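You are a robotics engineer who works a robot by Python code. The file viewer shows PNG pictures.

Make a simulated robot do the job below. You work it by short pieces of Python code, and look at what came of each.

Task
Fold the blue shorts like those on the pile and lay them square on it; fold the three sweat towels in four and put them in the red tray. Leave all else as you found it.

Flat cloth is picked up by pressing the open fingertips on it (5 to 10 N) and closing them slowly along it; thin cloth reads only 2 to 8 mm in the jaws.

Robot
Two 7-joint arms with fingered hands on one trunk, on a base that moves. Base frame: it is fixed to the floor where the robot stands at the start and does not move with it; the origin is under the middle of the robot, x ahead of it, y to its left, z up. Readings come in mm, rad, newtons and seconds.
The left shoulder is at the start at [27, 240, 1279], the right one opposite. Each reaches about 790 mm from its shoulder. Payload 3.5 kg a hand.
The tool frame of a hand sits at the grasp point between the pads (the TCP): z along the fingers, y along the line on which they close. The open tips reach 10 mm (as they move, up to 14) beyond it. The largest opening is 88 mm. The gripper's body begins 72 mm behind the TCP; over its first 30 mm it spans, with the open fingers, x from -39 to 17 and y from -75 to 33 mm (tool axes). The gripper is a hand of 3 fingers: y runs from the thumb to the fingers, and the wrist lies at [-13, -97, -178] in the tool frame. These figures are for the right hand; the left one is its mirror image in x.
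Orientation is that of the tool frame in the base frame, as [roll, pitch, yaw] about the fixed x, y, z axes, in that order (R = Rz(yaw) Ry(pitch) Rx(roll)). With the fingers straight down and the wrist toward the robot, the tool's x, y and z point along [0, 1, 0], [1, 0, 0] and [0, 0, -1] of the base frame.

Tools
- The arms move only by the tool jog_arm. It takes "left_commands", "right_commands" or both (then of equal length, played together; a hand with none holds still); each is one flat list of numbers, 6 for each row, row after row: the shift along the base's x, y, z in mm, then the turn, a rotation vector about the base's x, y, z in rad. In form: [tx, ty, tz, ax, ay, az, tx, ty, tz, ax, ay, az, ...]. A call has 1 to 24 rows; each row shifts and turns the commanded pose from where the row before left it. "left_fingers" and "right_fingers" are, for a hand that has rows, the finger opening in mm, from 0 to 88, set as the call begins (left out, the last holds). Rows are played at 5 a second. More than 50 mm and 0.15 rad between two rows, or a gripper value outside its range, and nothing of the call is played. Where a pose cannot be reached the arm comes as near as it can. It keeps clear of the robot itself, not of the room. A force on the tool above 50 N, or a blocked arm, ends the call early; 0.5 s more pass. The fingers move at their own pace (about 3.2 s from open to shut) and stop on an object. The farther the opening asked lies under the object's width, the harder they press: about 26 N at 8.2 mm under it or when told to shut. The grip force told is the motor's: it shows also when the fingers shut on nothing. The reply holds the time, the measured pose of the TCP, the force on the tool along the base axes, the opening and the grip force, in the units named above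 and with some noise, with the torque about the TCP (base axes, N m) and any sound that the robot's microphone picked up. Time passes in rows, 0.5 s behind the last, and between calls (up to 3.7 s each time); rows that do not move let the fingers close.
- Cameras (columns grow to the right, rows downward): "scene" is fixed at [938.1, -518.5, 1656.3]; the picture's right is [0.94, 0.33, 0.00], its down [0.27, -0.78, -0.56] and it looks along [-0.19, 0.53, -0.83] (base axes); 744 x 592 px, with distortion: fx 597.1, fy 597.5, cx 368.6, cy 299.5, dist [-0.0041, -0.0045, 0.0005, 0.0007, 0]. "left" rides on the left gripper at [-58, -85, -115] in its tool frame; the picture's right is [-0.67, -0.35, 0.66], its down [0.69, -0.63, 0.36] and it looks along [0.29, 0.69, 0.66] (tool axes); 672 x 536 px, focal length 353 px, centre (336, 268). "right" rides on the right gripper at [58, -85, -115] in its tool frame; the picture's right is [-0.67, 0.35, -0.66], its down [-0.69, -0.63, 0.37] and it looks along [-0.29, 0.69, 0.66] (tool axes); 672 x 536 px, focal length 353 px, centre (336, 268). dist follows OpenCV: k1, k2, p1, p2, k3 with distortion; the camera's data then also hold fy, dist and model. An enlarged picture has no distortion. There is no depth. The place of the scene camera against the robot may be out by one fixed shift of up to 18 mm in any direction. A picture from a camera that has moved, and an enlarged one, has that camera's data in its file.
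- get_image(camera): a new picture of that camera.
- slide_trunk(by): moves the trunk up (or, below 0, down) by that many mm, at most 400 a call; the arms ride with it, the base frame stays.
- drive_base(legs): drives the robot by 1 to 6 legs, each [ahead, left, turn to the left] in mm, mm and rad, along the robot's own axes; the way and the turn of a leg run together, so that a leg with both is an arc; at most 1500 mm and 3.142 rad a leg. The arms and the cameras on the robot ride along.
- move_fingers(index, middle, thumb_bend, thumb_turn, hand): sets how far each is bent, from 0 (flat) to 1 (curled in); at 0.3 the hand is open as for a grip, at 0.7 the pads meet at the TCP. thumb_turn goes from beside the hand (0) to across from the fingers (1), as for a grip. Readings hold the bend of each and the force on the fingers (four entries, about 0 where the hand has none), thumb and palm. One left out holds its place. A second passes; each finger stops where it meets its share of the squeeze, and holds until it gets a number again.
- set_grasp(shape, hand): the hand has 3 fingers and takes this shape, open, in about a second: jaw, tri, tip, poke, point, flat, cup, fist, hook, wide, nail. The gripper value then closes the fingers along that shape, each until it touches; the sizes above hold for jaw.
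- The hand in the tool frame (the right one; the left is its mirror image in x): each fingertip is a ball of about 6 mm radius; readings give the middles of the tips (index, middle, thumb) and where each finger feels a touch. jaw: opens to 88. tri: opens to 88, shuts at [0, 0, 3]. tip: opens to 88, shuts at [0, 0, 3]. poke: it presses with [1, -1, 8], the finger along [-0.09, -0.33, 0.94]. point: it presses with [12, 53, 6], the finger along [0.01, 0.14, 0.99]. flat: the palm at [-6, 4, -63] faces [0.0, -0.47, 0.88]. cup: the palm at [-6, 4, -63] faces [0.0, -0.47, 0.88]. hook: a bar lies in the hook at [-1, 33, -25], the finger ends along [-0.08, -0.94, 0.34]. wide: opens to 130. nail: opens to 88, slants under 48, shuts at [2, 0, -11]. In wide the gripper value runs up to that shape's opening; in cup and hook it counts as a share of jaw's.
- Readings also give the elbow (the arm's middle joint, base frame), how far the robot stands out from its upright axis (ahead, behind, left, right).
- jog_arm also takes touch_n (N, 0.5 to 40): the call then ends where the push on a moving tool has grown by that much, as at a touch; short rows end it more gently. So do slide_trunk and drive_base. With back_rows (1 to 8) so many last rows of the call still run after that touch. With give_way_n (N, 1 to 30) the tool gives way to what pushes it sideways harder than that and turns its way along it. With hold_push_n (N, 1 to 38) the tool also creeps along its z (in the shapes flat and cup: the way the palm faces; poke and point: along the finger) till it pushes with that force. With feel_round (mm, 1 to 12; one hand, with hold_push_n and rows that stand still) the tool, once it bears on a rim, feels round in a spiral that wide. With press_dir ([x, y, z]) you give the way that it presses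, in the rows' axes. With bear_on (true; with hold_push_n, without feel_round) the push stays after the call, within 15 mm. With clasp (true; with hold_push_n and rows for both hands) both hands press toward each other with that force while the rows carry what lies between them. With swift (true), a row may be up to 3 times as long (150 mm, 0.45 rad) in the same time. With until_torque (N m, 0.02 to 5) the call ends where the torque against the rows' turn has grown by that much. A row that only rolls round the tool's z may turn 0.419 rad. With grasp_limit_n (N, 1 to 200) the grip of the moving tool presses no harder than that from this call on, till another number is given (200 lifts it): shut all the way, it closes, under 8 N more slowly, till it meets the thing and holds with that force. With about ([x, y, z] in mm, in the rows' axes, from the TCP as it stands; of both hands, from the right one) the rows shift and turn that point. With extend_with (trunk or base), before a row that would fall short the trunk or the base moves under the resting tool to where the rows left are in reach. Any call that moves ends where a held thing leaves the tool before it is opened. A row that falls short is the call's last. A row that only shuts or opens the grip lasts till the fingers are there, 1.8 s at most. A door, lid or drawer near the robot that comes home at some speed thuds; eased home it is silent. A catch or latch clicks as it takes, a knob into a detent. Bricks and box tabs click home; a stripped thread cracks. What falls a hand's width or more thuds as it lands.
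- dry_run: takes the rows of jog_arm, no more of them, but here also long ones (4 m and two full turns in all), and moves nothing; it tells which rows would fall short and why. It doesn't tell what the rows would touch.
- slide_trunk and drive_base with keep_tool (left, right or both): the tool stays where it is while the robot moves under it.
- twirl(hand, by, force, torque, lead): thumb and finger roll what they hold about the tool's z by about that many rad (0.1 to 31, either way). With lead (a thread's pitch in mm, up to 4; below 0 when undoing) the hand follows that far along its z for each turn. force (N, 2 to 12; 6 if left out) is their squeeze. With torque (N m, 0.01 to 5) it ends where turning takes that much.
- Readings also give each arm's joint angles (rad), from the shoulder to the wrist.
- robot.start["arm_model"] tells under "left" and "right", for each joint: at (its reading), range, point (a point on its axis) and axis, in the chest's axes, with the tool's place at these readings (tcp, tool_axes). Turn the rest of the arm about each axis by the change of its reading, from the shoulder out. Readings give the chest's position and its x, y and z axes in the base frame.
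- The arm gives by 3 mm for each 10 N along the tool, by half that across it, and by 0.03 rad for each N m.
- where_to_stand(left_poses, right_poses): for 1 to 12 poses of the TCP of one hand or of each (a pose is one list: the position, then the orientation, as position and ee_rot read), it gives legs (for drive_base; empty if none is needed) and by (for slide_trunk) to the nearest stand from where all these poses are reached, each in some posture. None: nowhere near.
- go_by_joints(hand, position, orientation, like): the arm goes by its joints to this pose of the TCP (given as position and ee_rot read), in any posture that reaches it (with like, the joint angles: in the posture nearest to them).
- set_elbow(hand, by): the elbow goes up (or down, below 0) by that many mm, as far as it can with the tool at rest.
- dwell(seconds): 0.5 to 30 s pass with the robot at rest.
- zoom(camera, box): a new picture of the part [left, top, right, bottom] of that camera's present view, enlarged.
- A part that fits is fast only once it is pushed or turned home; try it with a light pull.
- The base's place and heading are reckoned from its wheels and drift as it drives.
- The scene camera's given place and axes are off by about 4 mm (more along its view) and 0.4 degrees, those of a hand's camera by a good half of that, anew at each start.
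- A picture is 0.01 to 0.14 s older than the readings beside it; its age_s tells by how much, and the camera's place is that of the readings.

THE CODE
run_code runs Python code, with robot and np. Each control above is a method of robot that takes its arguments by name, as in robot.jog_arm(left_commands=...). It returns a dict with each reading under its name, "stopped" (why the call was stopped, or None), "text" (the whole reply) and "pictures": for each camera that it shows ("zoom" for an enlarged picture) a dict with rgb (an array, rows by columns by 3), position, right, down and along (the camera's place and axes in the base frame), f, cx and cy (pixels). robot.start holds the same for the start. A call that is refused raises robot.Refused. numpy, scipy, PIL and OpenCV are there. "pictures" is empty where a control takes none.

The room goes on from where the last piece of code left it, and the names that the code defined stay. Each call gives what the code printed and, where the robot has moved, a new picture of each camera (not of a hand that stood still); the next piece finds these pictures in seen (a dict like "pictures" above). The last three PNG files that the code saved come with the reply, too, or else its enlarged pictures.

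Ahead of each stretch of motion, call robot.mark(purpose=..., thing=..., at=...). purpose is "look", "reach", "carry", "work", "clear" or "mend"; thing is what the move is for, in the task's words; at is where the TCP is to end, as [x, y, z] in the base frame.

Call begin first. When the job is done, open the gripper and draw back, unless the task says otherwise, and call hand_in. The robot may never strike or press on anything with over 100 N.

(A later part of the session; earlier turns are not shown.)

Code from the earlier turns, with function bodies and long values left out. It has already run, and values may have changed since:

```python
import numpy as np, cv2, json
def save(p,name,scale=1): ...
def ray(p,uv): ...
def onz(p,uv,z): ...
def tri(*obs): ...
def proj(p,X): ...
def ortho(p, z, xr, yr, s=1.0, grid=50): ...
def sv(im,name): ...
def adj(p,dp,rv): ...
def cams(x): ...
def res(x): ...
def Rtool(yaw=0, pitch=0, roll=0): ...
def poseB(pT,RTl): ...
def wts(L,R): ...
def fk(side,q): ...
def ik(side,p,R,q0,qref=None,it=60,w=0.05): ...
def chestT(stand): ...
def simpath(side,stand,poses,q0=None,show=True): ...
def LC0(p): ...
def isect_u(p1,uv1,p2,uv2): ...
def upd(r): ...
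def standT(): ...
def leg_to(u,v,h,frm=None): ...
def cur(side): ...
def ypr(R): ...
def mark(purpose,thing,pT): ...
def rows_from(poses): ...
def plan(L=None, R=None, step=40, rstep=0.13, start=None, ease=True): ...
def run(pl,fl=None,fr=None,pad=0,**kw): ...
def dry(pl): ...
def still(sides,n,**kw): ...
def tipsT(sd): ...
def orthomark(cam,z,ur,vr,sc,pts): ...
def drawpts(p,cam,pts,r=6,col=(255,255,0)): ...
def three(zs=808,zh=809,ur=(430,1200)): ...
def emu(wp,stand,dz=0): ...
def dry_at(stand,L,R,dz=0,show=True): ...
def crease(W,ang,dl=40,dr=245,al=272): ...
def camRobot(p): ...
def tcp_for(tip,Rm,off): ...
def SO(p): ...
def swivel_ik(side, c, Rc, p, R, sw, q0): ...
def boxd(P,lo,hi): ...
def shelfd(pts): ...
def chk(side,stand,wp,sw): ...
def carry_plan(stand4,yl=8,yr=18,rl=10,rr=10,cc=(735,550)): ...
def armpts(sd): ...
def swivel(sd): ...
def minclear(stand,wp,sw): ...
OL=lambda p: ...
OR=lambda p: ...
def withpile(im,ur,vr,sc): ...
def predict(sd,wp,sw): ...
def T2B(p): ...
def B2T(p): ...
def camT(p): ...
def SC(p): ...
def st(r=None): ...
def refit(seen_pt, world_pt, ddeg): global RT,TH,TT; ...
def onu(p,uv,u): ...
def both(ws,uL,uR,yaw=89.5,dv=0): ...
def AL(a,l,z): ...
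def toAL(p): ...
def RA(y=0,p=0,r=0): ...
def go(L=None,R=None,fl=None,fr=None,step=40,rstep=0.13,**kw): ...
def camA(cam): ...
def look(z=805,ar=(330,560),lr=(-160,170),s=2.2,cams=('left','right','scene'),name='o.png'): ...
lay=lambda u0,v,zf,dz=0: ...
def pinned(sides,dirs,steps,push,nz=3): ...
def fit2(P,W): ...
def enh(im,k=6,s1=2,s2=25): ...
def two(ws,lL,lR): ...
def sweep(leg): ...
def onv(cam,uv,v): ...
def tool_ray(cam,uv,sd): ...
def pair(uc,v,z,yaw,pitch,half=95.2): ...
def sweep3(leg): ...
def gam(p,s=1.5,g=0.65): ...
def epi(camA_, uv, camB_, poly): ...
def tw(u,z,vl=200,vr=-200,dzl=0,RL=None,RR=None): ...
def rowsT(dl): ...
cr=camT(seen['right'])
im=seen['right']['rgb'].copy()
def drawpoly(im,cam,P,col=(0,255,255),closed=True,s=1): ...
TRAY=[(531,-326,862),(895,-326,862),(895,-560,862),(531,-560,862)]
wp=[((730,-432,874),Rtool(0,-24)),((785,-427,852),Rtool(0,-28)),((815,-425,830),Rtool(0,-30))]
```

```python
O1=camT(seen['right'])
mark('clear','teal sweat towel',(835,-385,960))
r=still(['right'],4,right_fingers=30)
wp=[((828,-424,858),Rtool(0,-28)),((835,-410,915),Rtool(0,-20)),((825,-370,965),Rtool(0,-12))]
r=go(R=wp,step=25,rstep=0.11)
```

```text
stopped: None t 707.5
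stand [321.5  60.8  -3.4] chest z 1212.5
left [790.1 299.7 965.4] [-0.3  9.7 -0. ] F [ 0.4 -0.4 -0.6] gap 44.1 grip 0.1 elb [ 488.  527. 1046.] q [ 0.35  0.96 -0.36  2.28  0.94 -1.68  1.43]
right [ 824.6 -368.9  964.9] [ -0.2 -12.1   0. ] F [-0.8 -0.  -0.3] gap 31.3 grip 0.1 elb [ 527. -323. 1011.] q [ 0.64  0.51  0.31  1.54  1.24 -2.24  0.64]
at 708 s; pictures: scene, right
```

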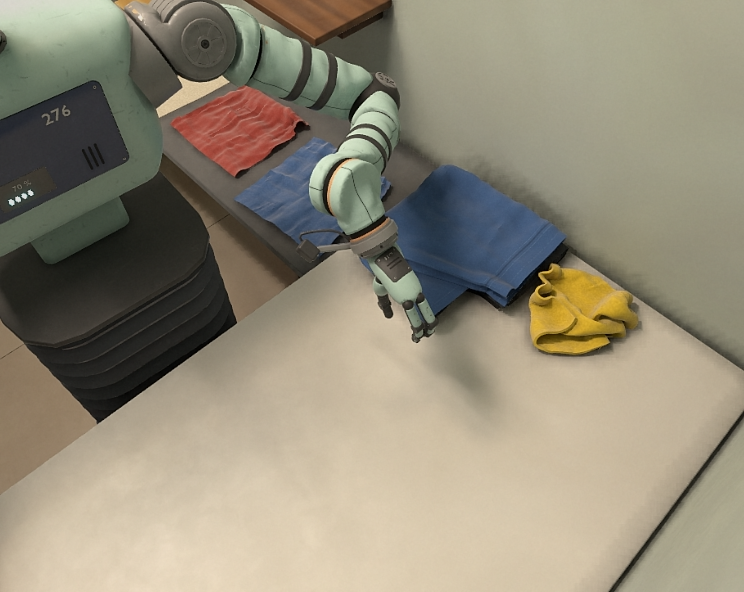

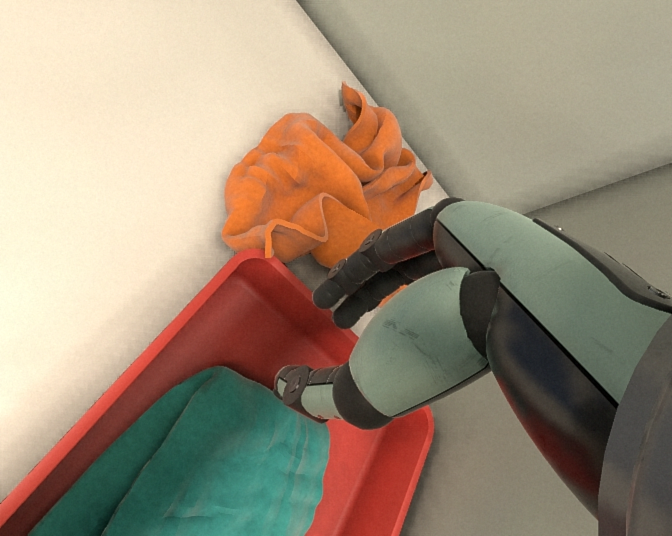

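```python
O2=camT(seen['right'])
sv(ortho(O2,822,(560,920),(-580,-300),2.2),'a.png')
z=robot.zoom(camera='right',box=[200,70,450,290]);O2z=camT(z['pictures']['zoom']);save(z['pictures']['zoom'],'b.png',1.4)
sv(cv2.resize(O1['rgb'][0:140,240:480],None,fx=4,fy=4,interpolation=cv2.INTER_CUBIC),'c.png')
print(z['pictures']['zoom']['rgb'].shape)
```

```text
(536, 672, 3)
at 708 s; pictures: a.png, b.png, c.png
```

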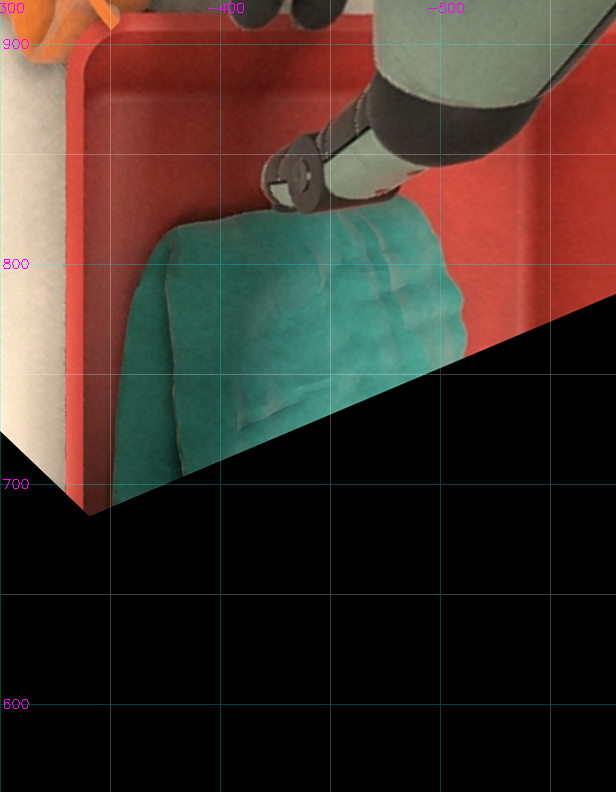

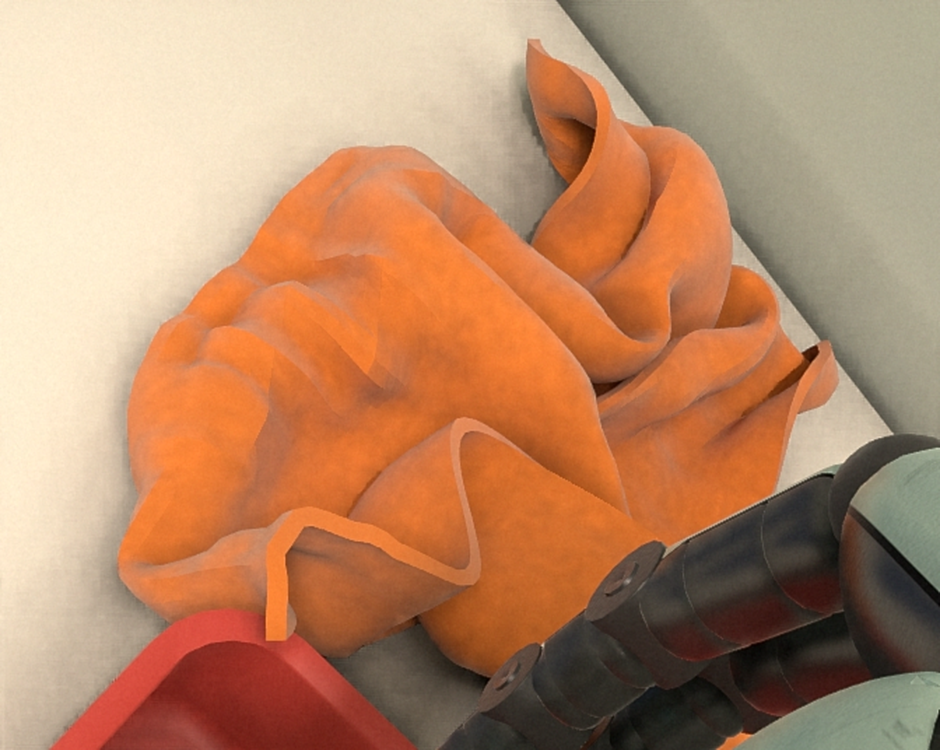

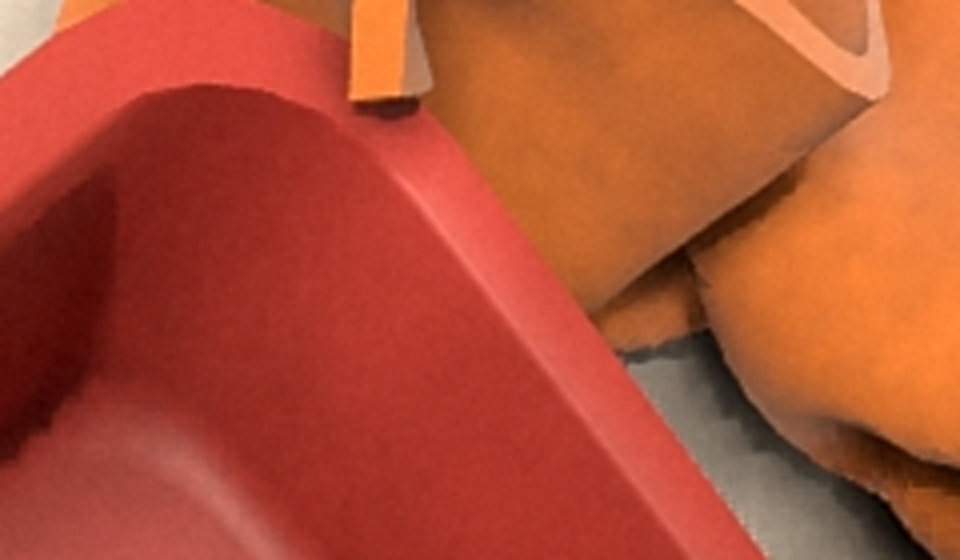

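```python
print('corner',tri((O1,(240+376/4,98/4)),(O2z,(275/1.4,640/1.4))))
print('bend',tri((O1,(240+868/4,80/4)),(O2z,(468/1.4,577/1.4))))
print(O1['position'],O2['position'])
for z in (865,875,885,895):
    print(z,[onz(O2z,(a/1.4,b/1.4),z).round() for a,b in [(275,640),(275,548),(305,515),(380,537),(468,577),(460,428)]])
print([onz(O2z,(a/1.4,b/1.4),812).round() for a,b in [(122,565),(200,610),(340,655),(530,42),(825,345)]])
```

```text
corner (array([ 884.8, -345.8,  868.3]), [0.7, 0.7])
bend (array([ 934.5, -371.9,  865.3]), [0.6, 0.6])
[ 798.23501955 -367.39161888  971.9       ] [ 765.16987379 -310.70876313 1095.2       ]
865 [array([ 886., -346.,  865.]), array([ 902., -333.,  865.]), array([ 914., -333.,  865.]), array([ 924., -349.,  865.]), array([ 934., -371.,  865.]), array([ 964., -347.,  865.])]
875 [array([ 881., -344.,  875.]), array([ 896., -332.,  875.]), array([ 907., -332.,  875.]), array([ 917., -347.,  875.]), array([ 927., -369.,  875.]), array([ 956., -345.,  875.])]
885 [array([ 875., -343.,  885.]), array([ 890., -331.,  885.]), array([ 901., -331.,  885.]), array([ 910., -346.,  885.]), array([ 920., -366.,  885.]), array([ 947., -343.,  885.])]
895 [array([ 870., -341.,  895.]), array([ 884., -330.,  895.]), array([ 894., -330.,  895.]), array([ 903., -344.,  895.]), array([ 912., -363.,  895.]), array([ 938., -342.,  895.])]
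[array([ 900., -313.,  812.]), array([ 905., -335.,  812.]), array([ 924., -370.,  812.]), array([1157., -285.,  812.]), array([1184., -446.,  812.])]
at 708 s; pictures: none, as the robot has not moved
```

```python
print('D',[onz(O1,(632,130),z).round() for z in (812,825,840)])
def Rzy(z,y):
    z=np.array(z,float);z/=np.linalg.norm(z);y=np.array(y,float);y-=z*(y@z);y/=np.linalg.norm(y);return np.column_stack([np.cross(y,z),y,z])
Rg=Rzy((0.3,-0.08,-0.95),(0.42,-0.9,0));print(ypr(Rg))
G=np.array([905,-337,855.])
def dry(L=None,R=None,step=40,rstep=0.13,n=500):
    pl=plan(L,R,step=step,rstep=rstep);N=len(next(iter(pl.values())))-1
    sub=lambda p:p if N<=24 else [p[int(round(i))] for i in np.linspace(0,N,25)]
    d=robot.dry_run(**{sd+'_commands':rows_from(sub(p)) for sd,p in pl.items()});print(N,d['text'][:n])
dry(R=[(G-65*Rg[:,2],Rg),(G,Rg)])
predict('right',[(G-65*Rg[:,2],Rg),(G,Rg)],30)
print([ (j['range']) for j in robot.start['arm_model']['right']['joints']] if 'joints' in robot.start['arm_model']['right'] else robot.start['arm_model']['right'].keys())
```

```text
D [array([1095., -527.,  812.]), array([1071., -514.,  825.]), array([1043., -499.,  840.])]
[-67.8  11.2  14.3]
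13 every row is in reach
right fingertips at the last pose, as now bent (base frame): [[651.0, -752.0, 858.0], [638.0, -751.0, 854.0], [650.0, -709.0, 849.0]]
right [ 885. -332.  917.] e 0 sw 30 E [ 515. -294.  985.] W [ 785. -235. 1064.] shelf 745
right [ 905. -337.  855.] e 0 sw 30 E [ 521. -281.  983.] W [ 805. -240. 1002.] shelf 745
dict_keys(['at', 'range', 'point', 'axis', 'slides', 'tcp', 'tool_axes'])
at 708 s; pictures: scene
```

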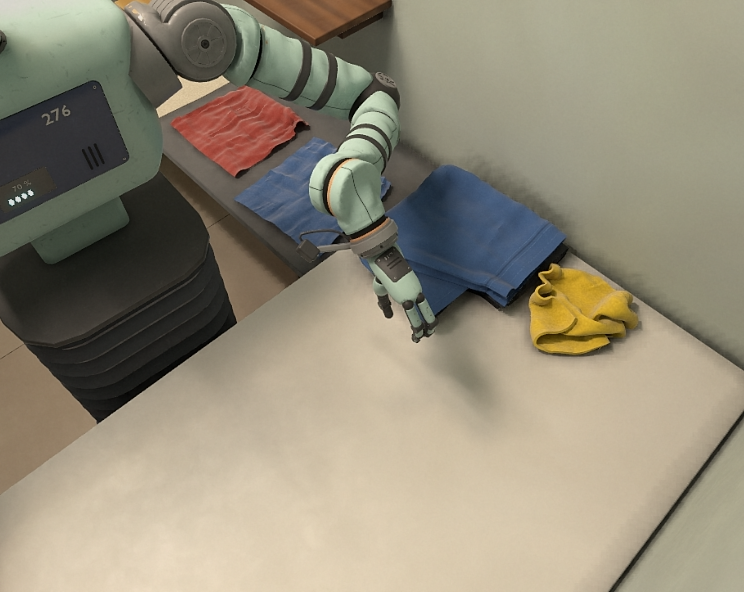

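```python
mark('reach','orange sweat towel',G)
r=go(R=[(G-85*Rg[:,2],Rg)],step=30,rstep=0.13,fr=26)
g=robot.get_image(camera='right')['pictures']['right'];O3=camT(g)
sv(ortho(O3,822,(520,920),(-580,-300),2.0),'a.png')
```

```text
stopped: None t 710.1
stand [321.5  60.8  -3.4] chest z 1212.4
left [790.  300.  965.5] [-0.3  9.7 -0. ] F [ 0.3 -0.8 -1.2] gap 44.1 grip 0.2 elb [ 488.  527. 1046.] q [ 0.35  0.96 -0.36  2.28  0.94 -1.68  1.43]
right [ 879.7 -329.9  936. ] [-67.3  11.3  14.2] F [-1.   1.1  0.1] gap 26.4 grip 0.0 elb [ 515. -238.  965.] q [ 0.56  0.22  0.08  1.62  0.12 -1.83  1.68]
at 710 s; pictures: scene, right, a.png
```

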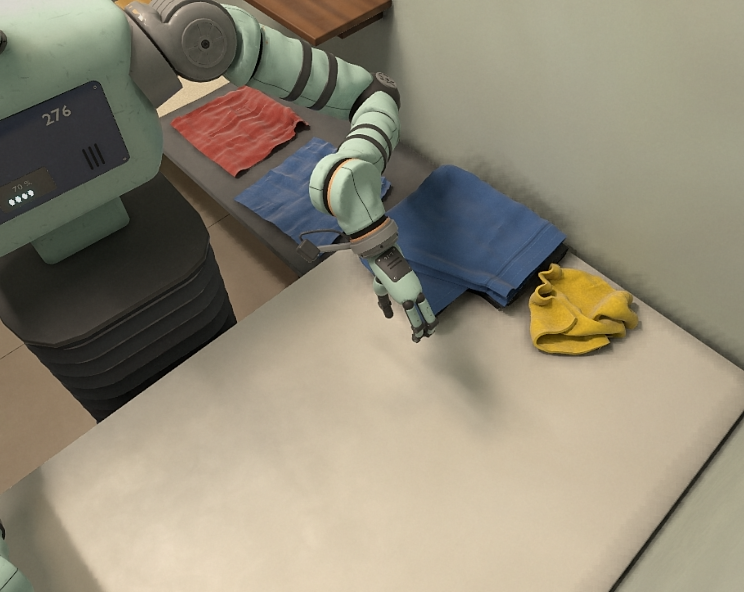

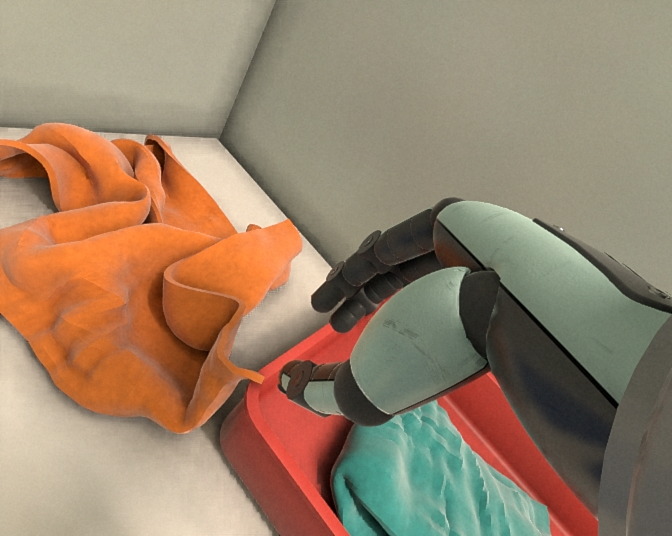

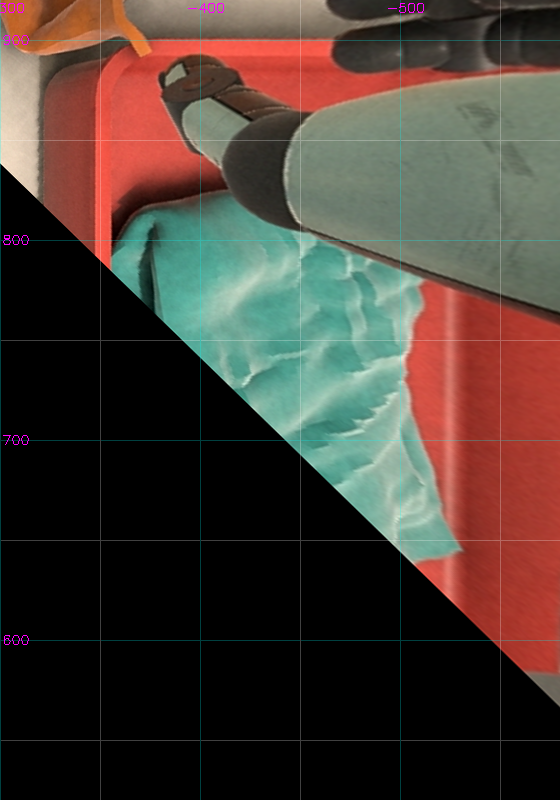

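```python
z=robot.zoom(camera='right',box=[130,260,355,440]);O3z=camT(z['pictures']['zoom']);im=z['pictures']['zoom']['rgb'].copy()
im=cv2.resize(im,None,fx=1.5,fy=1.5,interpolation=cv2.INTER_CUBIC)
for P,c in [((884.8,-345.8,868.3),(0,255,0)),((934.5,-371.9,865.3),(0,255,0)),(G,(0,0,255))]:
    q=proj(O3z,np.array(P))*1.5;cv2.circle(im,(int(q[0]),int(q[1])),4,c,1)
sv(im,'a.png');print(O3['position'])
```

```text
[ 864.04873169 -219.40525027 1042.6       ]
at 710 s; pictures: a.png
```

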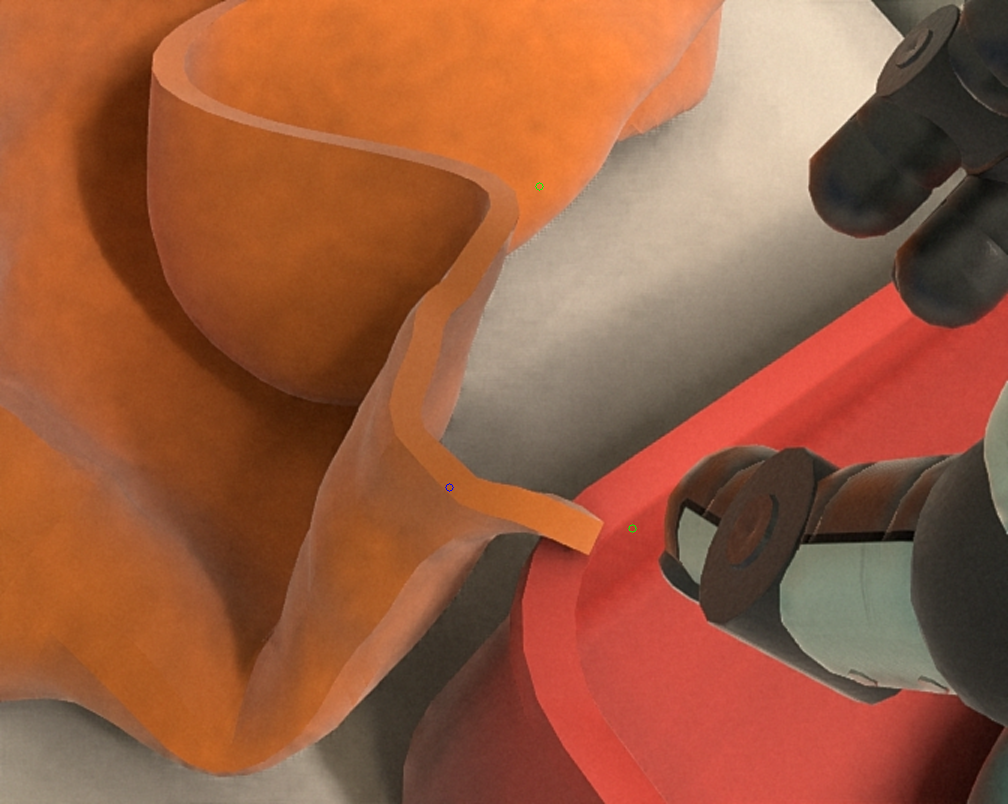

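```python
k2=1.4;k3=1.5
print('corner',tri((O2z,(275/k2,640/k2)),(O3z,(595/k3,537/k3))),tri((O1,(240+376/4,98/4)),(O2z,(275/k2,640/k2)),(O3z,(595/k3,537/k3))))
print('bend',tri((O2z,(468/k2,577/k2)),(O3z,(503/k3,205/k3))))
print('bend2',tri((O2z,(460/k2,428/k2)),(O3z,(168/k3,68/k3))))
hemA=np.array([(595,537),(540,512),(470,492),(405,415),(430,310),(503,205)])/k3
for px in [(276,600),(275,548),(305,515),(380,537),(425,560)]:
    X,e=epi(O2z,(px[0]/k2,px[1]/k2),O3z,hemA);print(px,X.round(1),round(e,1))
print('ridge foot',tri((O2z,(120/k2,570/k2)),(O3z,(235/k3,772/k3))))
# rim corner
print([onz(O3z,(a/k3,b/k3),862).round() for a,b in [(880,290),(700,412),(580,495),(540,540),(523,600),(535,690),(600,800)]])
print([onz(O2z,(a/k2,b/k2),862).round() for a,b in [(60,740),(170,630),(200,611),(240,609),(300,640),(400,735)]])
```

```text
corner (array([ 888. , -346.4,  860.5]), [0.3, 0.3]) (array([ 887.7, -345.4,  863.4]), [1.4, 1.2, 1.0])
bend (array([ 939. , -372.8,  856.5]), [1.3, 1.3])
bend2 (array([ 988.1, -351. ,  838.9]), [0.8, 0.8])
(276, 600) [ 895.5 -341.   860.7] 0.1
(275, 548) [ 902.5 -332.9  864.4] 0.3
(305, 515) [ 914.3 -333.   864. ] 0.7
(380, 537) [ 927.5 -349.7  859.9] 0.1
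(425, 560) [ 933.1 -361.9  858.7] 0.5
ridge foot (array([ 896.8, -313.5,  813.8]), [0.5, 0.5])
[array([ 893., -418.,  862.]), array([ 893., -372.,  862.]), array([ 893., -347.,  862.]), array([ 891., -338.,  862.]), array([ 886., -332.,  862.]), array([ 877., -326.,  862.]), array([ 862., -324.,  862.])]
[array([ 840., -328.,  862.]), array([ 872., -329.,  862.]), array([ 880., -330.,  862.]), array([ 887., -336.,  862.]), array([ 892., -350.,  862.]), array([ 892., -382.,  862.])]
at 710 s; pictures: none, as the robot has not moved
```

```python
G=np.array([906,-335,848.])
mark('reach','orange sweat towel',G)
r=go(R=[(G-35*Rg[:,2],Rg),(G,Rg)],step=14)
print(tipsT('right').round())
z=robot.zoom(camera='right',box=[190,240,430,432]);save(z['pictures']['zoom'],'a.png',1.4)
```

```text
stopped: None t 712.2
stand [321.5  60.8  -3.4] chest z 1212.8
left [789.9 300.  965.5] [-0.3  9.7 -0. ] F [ 0.3 -0.6 -1.1] gap 44.1 grip 0.1 elb [ 487.  527. 1046.] q [ 0.35  0.96 -0.36  2.28  0.94 -1.68  1.42]
right [ 905.6 -335.4  848.5] [-67.9  11.1  14.6] F [-0.6  0.8  0.6] gap 26.4 grip 0.1 elb [ 517. -250.  969.] q [ 0.56  0.27 -0.03  1.3   0.   -1.52  1.79]
[[ 919. -351.  850.]
 [ 906. -357.  846.]
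 [ 899. -318.  843.]]
at 712 s; pictures: scene, right, a.png
```

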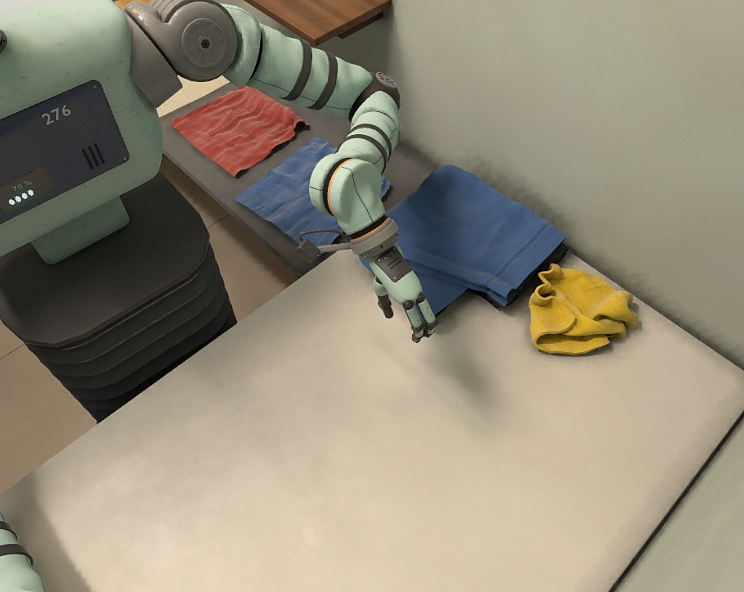

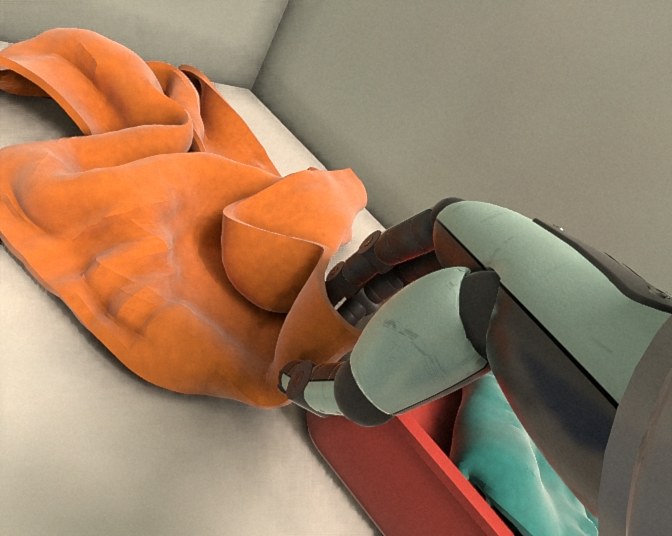

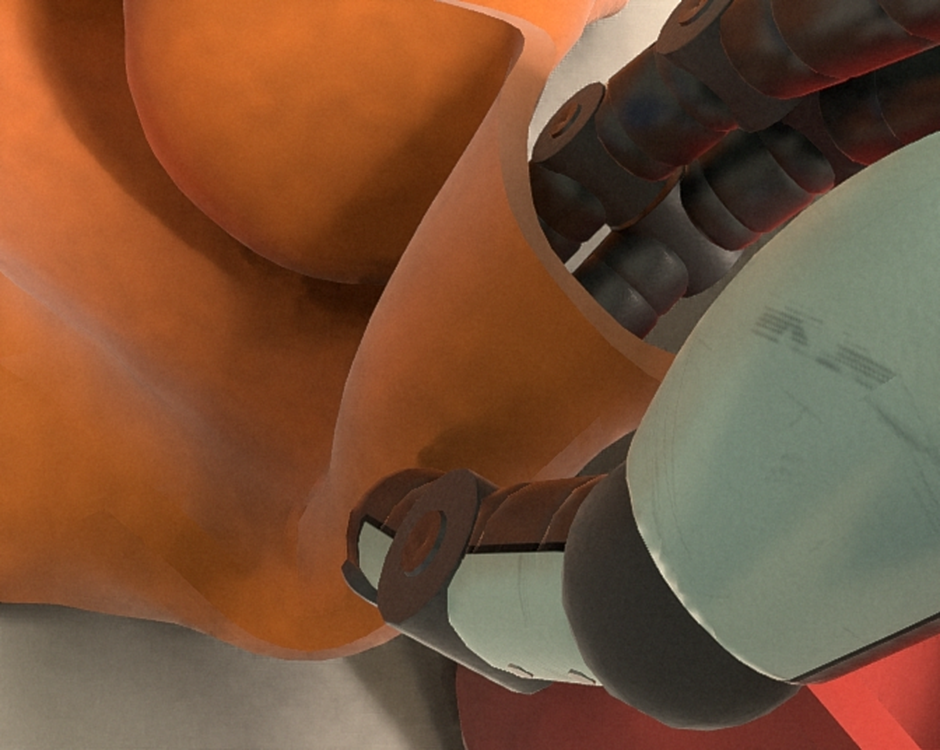

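```python
r=still(['right'],7,right_fingers=0,grasp_limit_n=200);st(r)
mark('work','orange sweat towel',(905,-300,1010))
r=go(R=[(G+np.array([-3,4,40]),Rg),((905,-300,1010),Rtool(-68,12,8))],step=28)
g=robot.get_image(camera='right')['pictures']['right'];O4=camT(g)
sv(ortho(O4,822,(520,920),(-580,-300),2.0),'a.png')
```

```text
stopped: None t 715.3
stand [321.5  60.8  -3.4] chest z 1212.8
left [790.  300.  965.4] [-0.3  9.7 -0. ] F [ 0.3 -0.6 -1.1] gap 44.1 grip 0.1 elb [ 487.  527. 1046.] q [ 0.35  0.96 -0.36  2.28  0.94 -1.68  1.42]
right [ 905.6 -335.2  847.8] [-67.9  11.   14.6] F [-0.3 -0.3  0.6] gap 0.0 grip 25.7 elb [ 516. -249.  969.] q [ 0.56  0.26 -0.03  1.3   0.   -1.51  1.79]
stopped: None t 717.3
stand [321.5  60.8  -3.4] chest z 1212.5
left [790.  300.  965.5] [-0.3  9.7 -0. ] F [-0.6 -0.9 -1.3] gap 44.1 grip 0.1 elb [ 488.  527. 1046.] q [ 0.35  0.96 -0.36  2.28  0.94 -1.68  1.43]
right [ 904.9 -300.3 1010.3] [-68.4  12.    8. ] F [-2.2  1.8 -0.1] gap 0.0 grip 26.0 elb [ 576. -211. 1010.] q [ 0.81  0.17  0.09  1.52  0.14 -2.13  1.73]
at 718 s; pictures: scene, right, a.png
```

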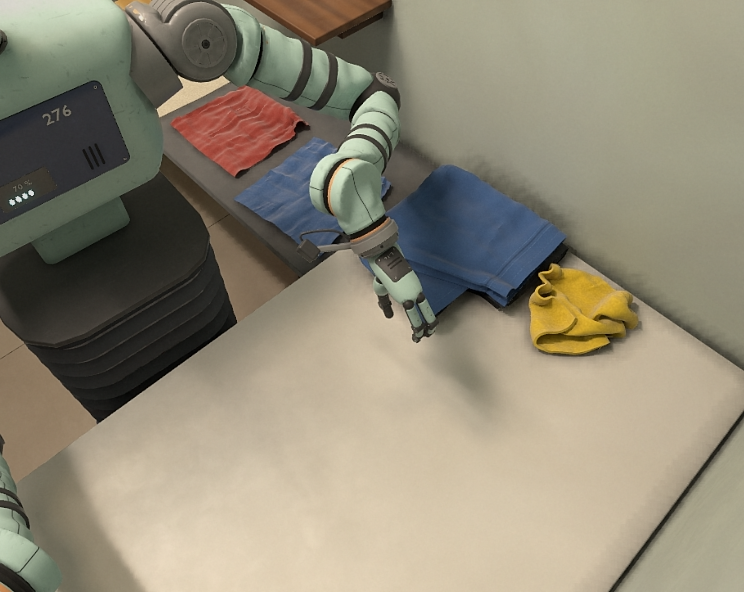

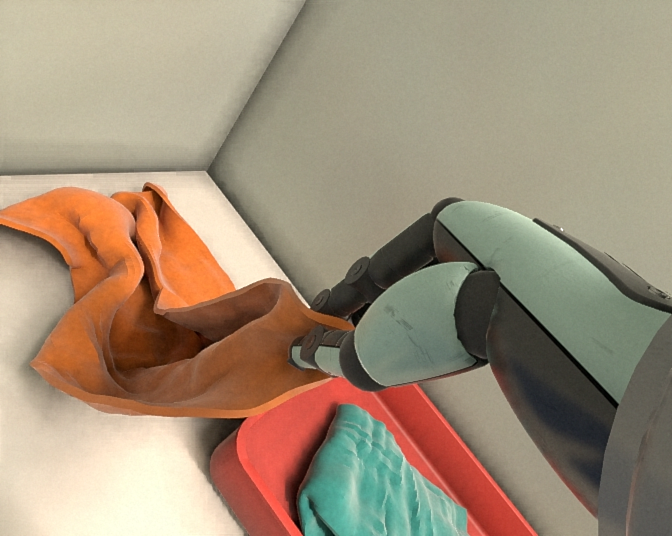

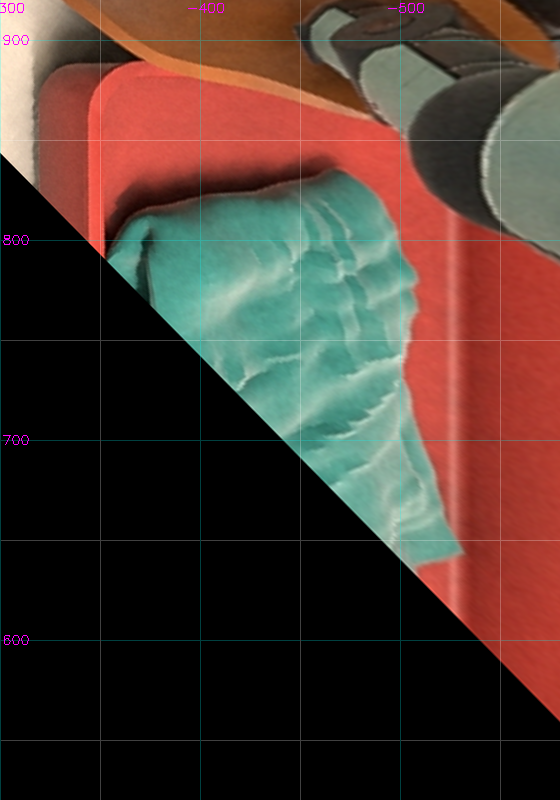

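```python
def camat(sd,p,R):
    p0,R0=cur(sd);c=camT(robot.get_image(camera=sd)['pictures'][sd]) if sd not in _cc else None
    if c is not None:
        _cc[sd]=(c,{k:R0.T@(np.array(c[k])-(p0 if k=='position' else 0)) for k in('position','right','down','along')})
    c,t=_cc[sd];d=dict(c)
    for k in t: d[k]=R@t[k]+(np.array(p,float) if k=='position' else 0)
    return d
_cc={}
Pk=np.array([(590,-350,825),(590,-535,825),(830,-535,825),(830,-350,825)],float)
for p,ypr_ in [((900,-240,1130),(-70,10,0)),((880,-150,1240),(-70,15,0)),((880,-150,1240),(-80,15,0)),((850,-60,1330),(-70,20,0)),((820,20,1360),(-65,25,0)),((820,20,1360),(-75,15,0)),((820,-20,1360),(-70,15,10))]:
    c=camat('right',p,Rtool(*ypr_));print(p,ypr_,proj(c,Pk).round().tolist())
```

```text
(900, -240, 1130) (-70, 10, 0) [[334.0, 616.0], [386.0, 485.0], [303.0, 359.0], [219.0, 440.0]]
(880, -150, 1240) (-70, 15, 0) [[292.0, 564.0], [340.0, 468.0], [269.0, 365.0], [199.0, 428.0]]
(880, -150, 1240) (-80, 15, 0) [[293.0, 514.0], [328.0, 423.0], [250.0, 336.0], [188.0, 405.0]]
(850, -60, 1330) (-70, 20, 0) [[261.0, 537.0], [305.0, 461.0], [241.0, 372.0], [179.0, 423.0]]
(820, 20, 1360) (-65, 25, 0) [[253.0, 546.0], [297.0, 479.0], [238.0, 391.0], [181.0, 432.0]]
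(820, 20, 1360) (-75, 15, 0) [[273.0, 445.0], [309.0, 390.0], [251.0, 316.0], [202.0, 355.0]]
(820, -20, 1360) (-70, 15, 10) [[322.0, 507.0], [360.0, 442.0], [294.0, 362.0], [243.0, 406.0]]
at 718 s; pictures: none, as the robot has not moved
```

```python
mark('work','orange sweat towel',(820,0,1360))
r=go(R=[((903,-250,1120),Rtool(-72,12,3)),((880,-160,1230),Rtool(-76,13,0))],step=36)
g=robot.get_image(camera='right')['pictures']['right'];O5=camT(g)
z=robot.zoom(camera='right',box=[170,330,420,530]);O5z=camT(z['pictures']['zoom']);save(z['pictures']['zoom'],'b.png',1.3)
sv(ortho(O5z,822,(520,920),(-580,-300),2.0),'a.png')
```

```text
stopped: None t 720.7
stand [321.5  60.8  -3.4] chest z 1212.3
left [790.1 300.6 965.2] [-0.3  9.7 -0. ] F [-0.1 -0.7 -1.5] gap 44.1 grip 0.0 elb [ 488.  527. 1046.] q [ 0.35  0.96 -0.36  2.28  0.94 -1.69  1.43]
right [ 880.3 -160.  1230.4] [-75.9  13.   -0.2] F [-1.3  0.7 -2.1] gap 0.0 grip 26.0 elb [ 642.  -71. 1172.] q [ 1.48 -0.16  0.34  1.22  0.05 -2.88  2.06]
at 722 s; pictures: scene, right, b.png, a.png
```

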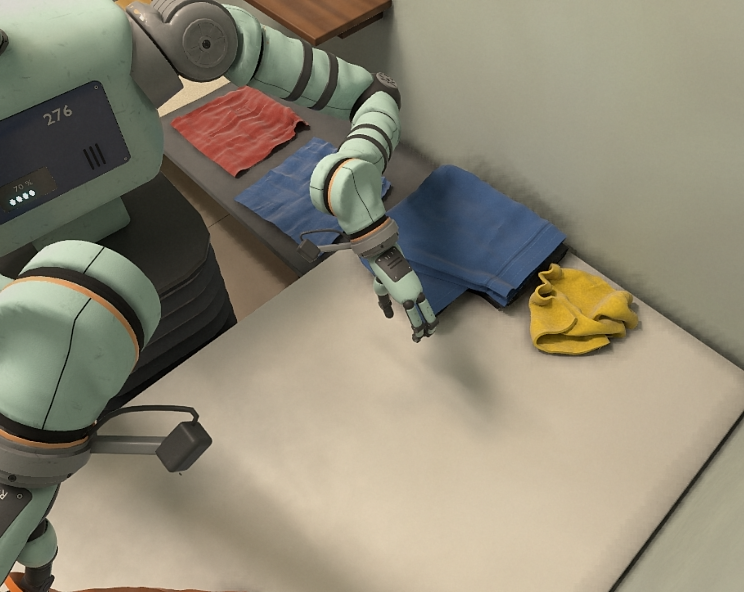

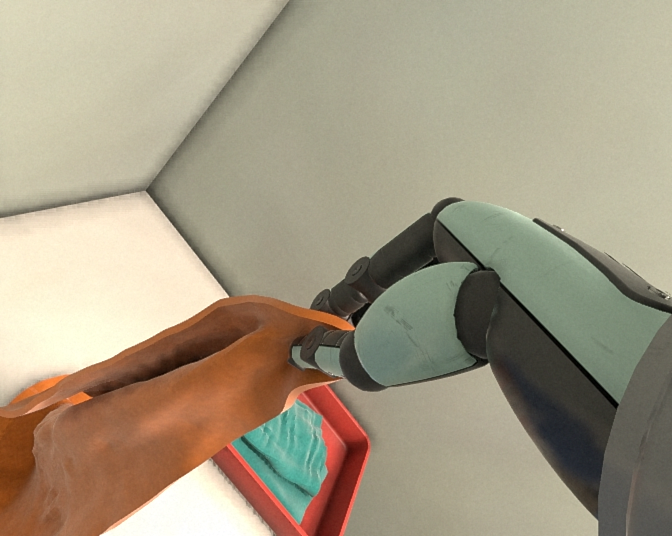

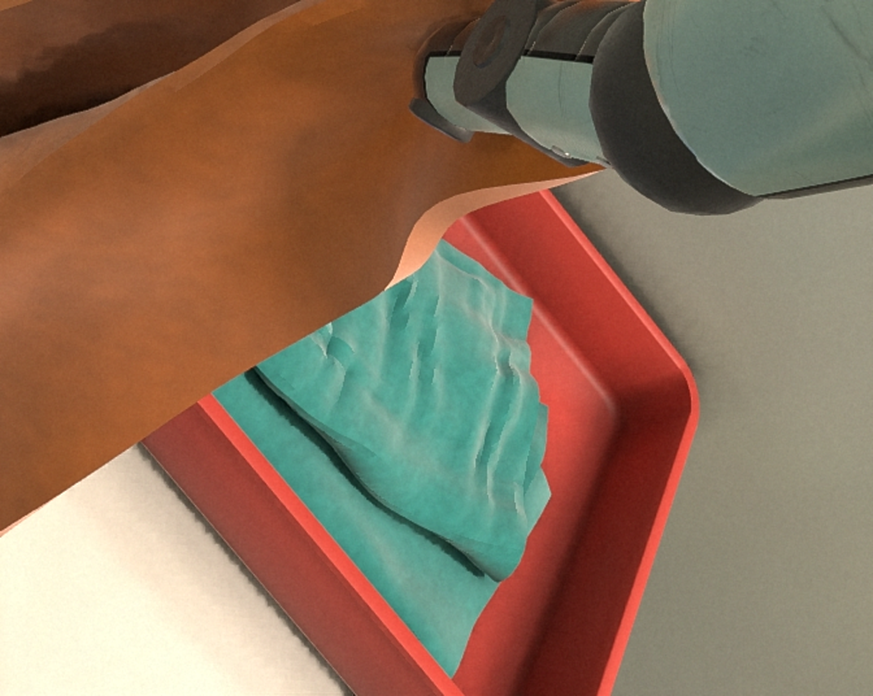

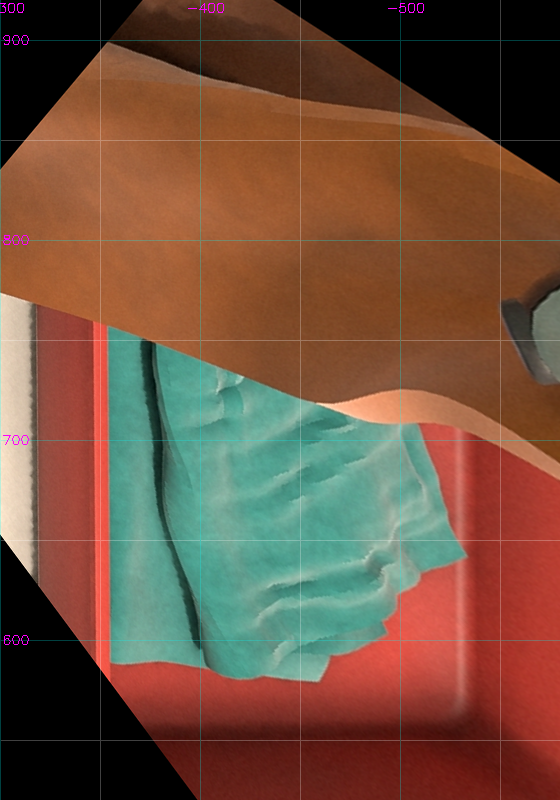

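```python
print(robot.start['arm_model']['right']['range'])
wp=[((865,-90,1300),Rtool(-30,22,0)),((845,-30,1345),Rtool(20,30,0)),((830,0,1360),Rtool(65,30,0))]
dry(R=wp,step=35,rstep=0.13)
print(swivel('right'));predict('right',wp,30)
print(SC(seen['scene'])['position'])
```

```text
[[-1.15192, 2.96706], [-0.40143, 2.56563], [-2.56563, 2.56563], [0.03491, 2.51327], [-2.86234, 2.86234], [-2.86234, 2.86234], [-3.00197, 3.00197]]
21 every row is in reach
right fingertips at the last pose, as now bent (base frame): [[733.0, -389.0, 1358.0], [738.0, -403.0, 1356.0], [728.0, -397.0, 1353.0]]
-7.909927837502969
right [ 865  -90 1300] e 1 sw 13 E [ 648.  -94. 1160.] W [ 723.  -22. 1428.] shelf 717
right [ 845  -30 1345] e 0 sw 30 E [ 661. -213. 1187.] W [ 687. -101. 1451.] shelf 743
right [ 830    0 1360] e 0 sw 30 E [ 656. -253. 1218.] W [ 769. -162. 1466.] shelf 743
[1073.59772703  -38.06134259 1668.06328524]
at 722 s; pictures: scene
```

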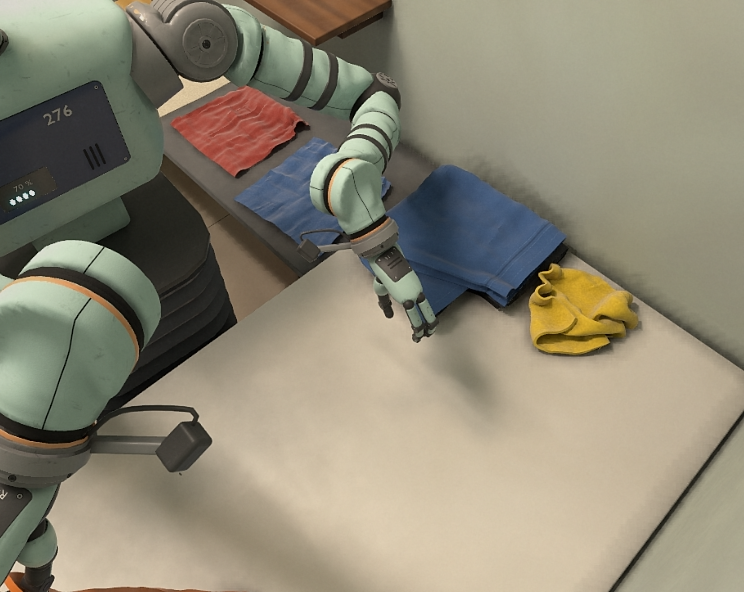

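```python
mark('work','orange sweat towel',(830,0,1360))
L=[((775,275,960),Rtool(3,10,-20)),((758,245,952),Rtool(7,10,-42)),((745,215,945),Rtool(10,10,-62))]
r=go(L=L,R=wp,step=35,rstep=0.13,fl=42)
```

```text
stopped: None t 726.8
stand [321.5  60.8  -3.4] chest z 1212.6
left [744.9 214.7 944.9] [ 10.2   9.9 -61.9] F [ 0.5 -1.   1.8] gap 42.6 grip 0.1 elb [357. 495. 980.] q [-0.11  0.72 -0.22  2.18  0.94 -0.5   1.08]
right [ 8.2970e+02 -2.0000e-01  1.3602e+03] [64.9 29.8  0. ] F [ 0.4 -0.7  0.9] gap 0.0 grip 25.5 elb [ 664. -182. 1200.] q [ 1.48  0.24  0.21  1.5   1.9  -2.24  0.6 ]
at 727 s; pictures: scene, right, left
```

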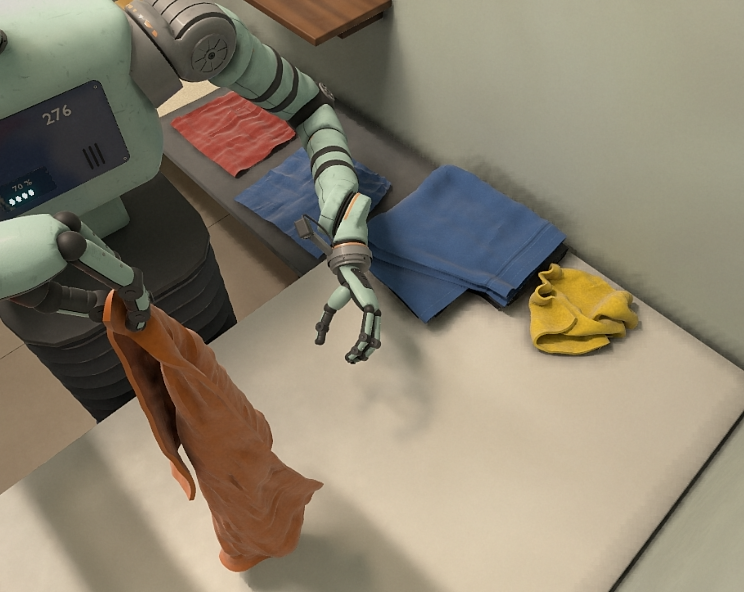

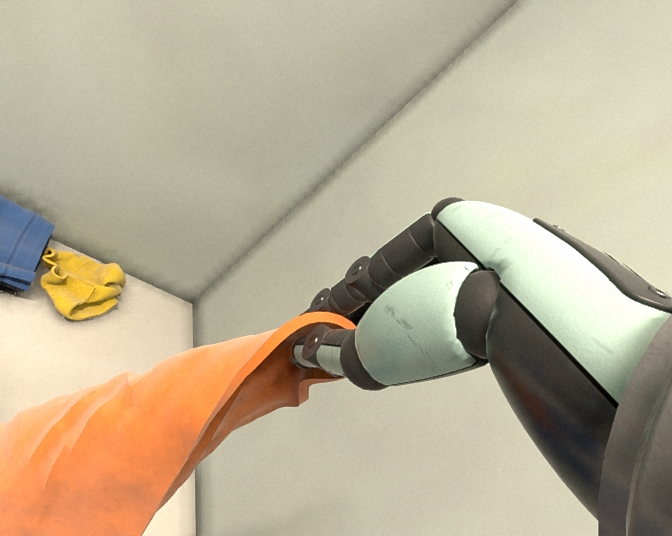

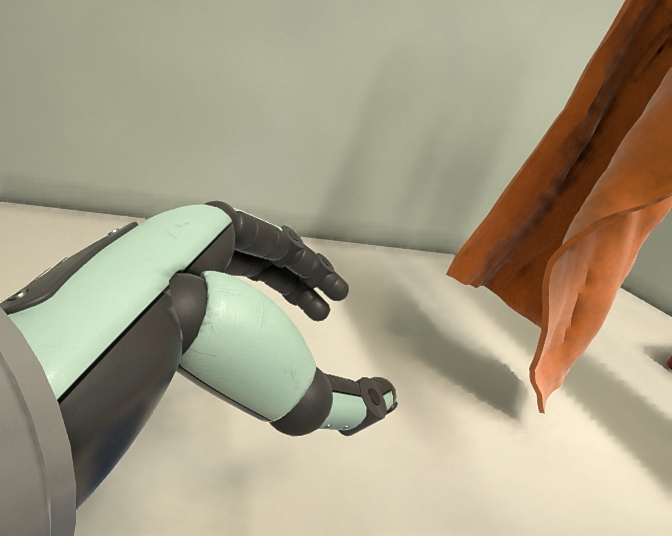

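```python
z1=robot.zoom(camera='scene',box=[130,370,380,580]);A=SC(z1['pictures']['zoom']);sv(gam(z1['pictures']['zoom'],1.3,0.8),'a.png')
z2=robot.zoom(camera='left',box=[400,130,672,420]);B=camT(z2['pictures']['zoom']);sv(gam(z2['pictures']['zoom'],1.5,0.7),'b.png')
cs=SC(seen['scene']);cl=camT(seen['left'])
print(tri((cs,(322,485)),(cl,(448,275))),tri((cs,(237,571)),(cl,(541,412))))
```

```text
(array([866.4,  81.8, 916.3]), [0.9, 0.9]) (array([832.3, -63.6, 781.3]), [6.0, 6.0])
at 733 s; pictures: a.png, b.png
```

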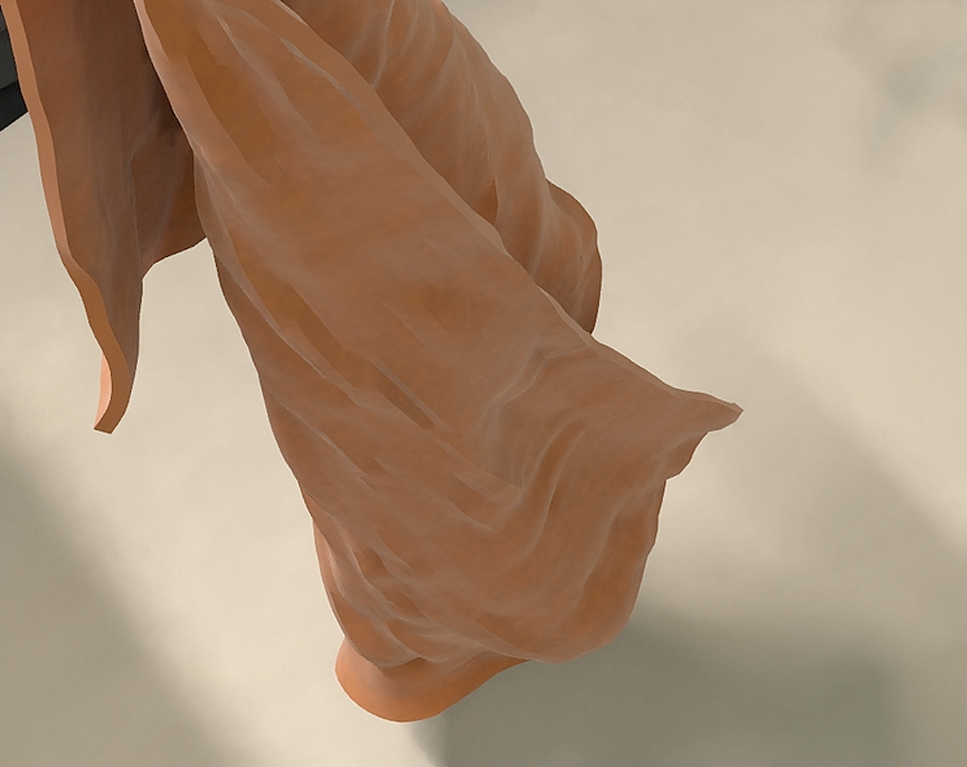

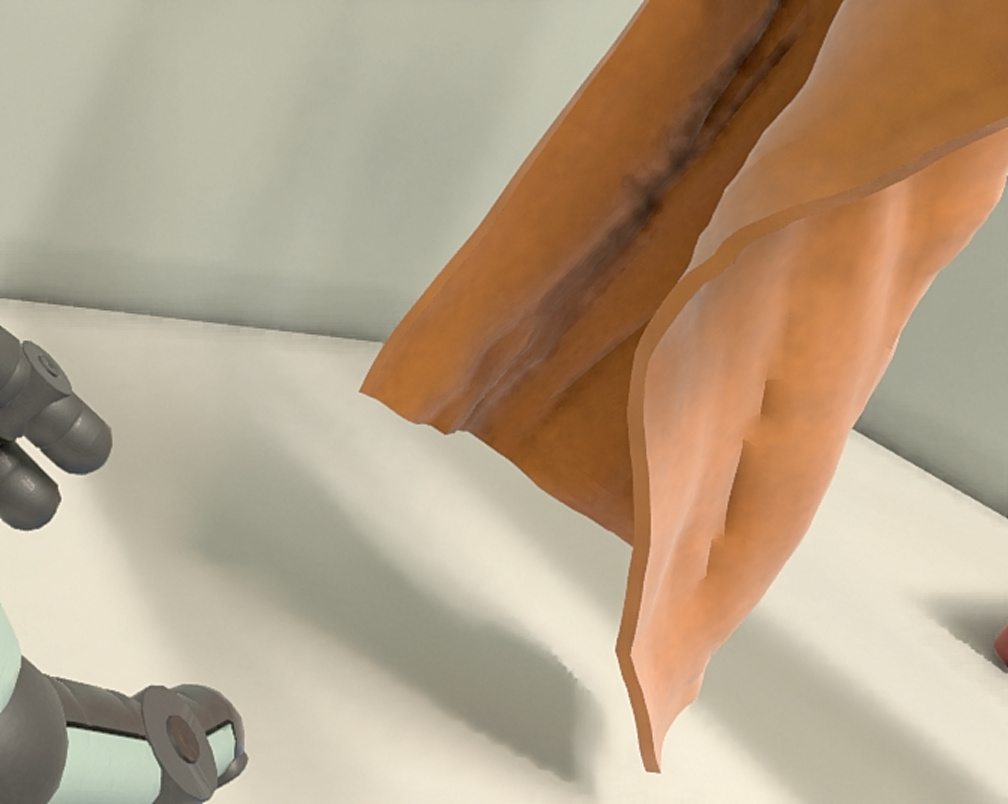

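```python
ka=1.3;kb=1.5
E=tri((A,(741/ka,410/ka)),(B,(360/kb,390/kb)));print(E)
longA=np.array([(741,408),(700,395),(665,383),(595,338),(545,290),(500,243),(430,160),(370,90)])/ka
shortA=np.array([(741,412),(730,424),(706,433),(692,458),(680,474),(666,480),(658,530),(640,590),(620,640),(570,662)])/ka
for px in [(385,342),(420,295),(470,235),(560,115)]:
    X,e=epi(B,(px[0]/kb,px[1]/kb),A,longA);print('long',X.round(),round(e,1))
for px in [(390,407),(420,424),(450,433),(470,433),(500,455),(560,505)]:
    X,e=epi(B,(px[0]/kb,px[1]/kb),A,shortA);print('short',X.round(),round(e,1))
print('F',[ (onz(B,(652/kb,770/kb),z)).round() for z in (820,835,850)])
```

```text
(array([868.7,  88.4, 917.9]), [3.1, 3.1])
long [873.  87. 934.] 9.0
long [874.  80. 950.] 0.3
long [873.  73. 971.] 0.1
long [ 872.   61. 1010.] 0.2
short [867.  81. 915.] 0.3
short [864.  70. 911.] 0.1
short [865.  56. 908.] 0.2
short [876.  39. 903.] 0.2
short [889.   9. 888.] 0.6
short [874. -12. 877.] 19.5
F [array([803., -24., 820.]), array([791.,  -4., 835.]), array([779.,  17., 850.])]
at 733 s; pictures: none, as the robot has not moved
```

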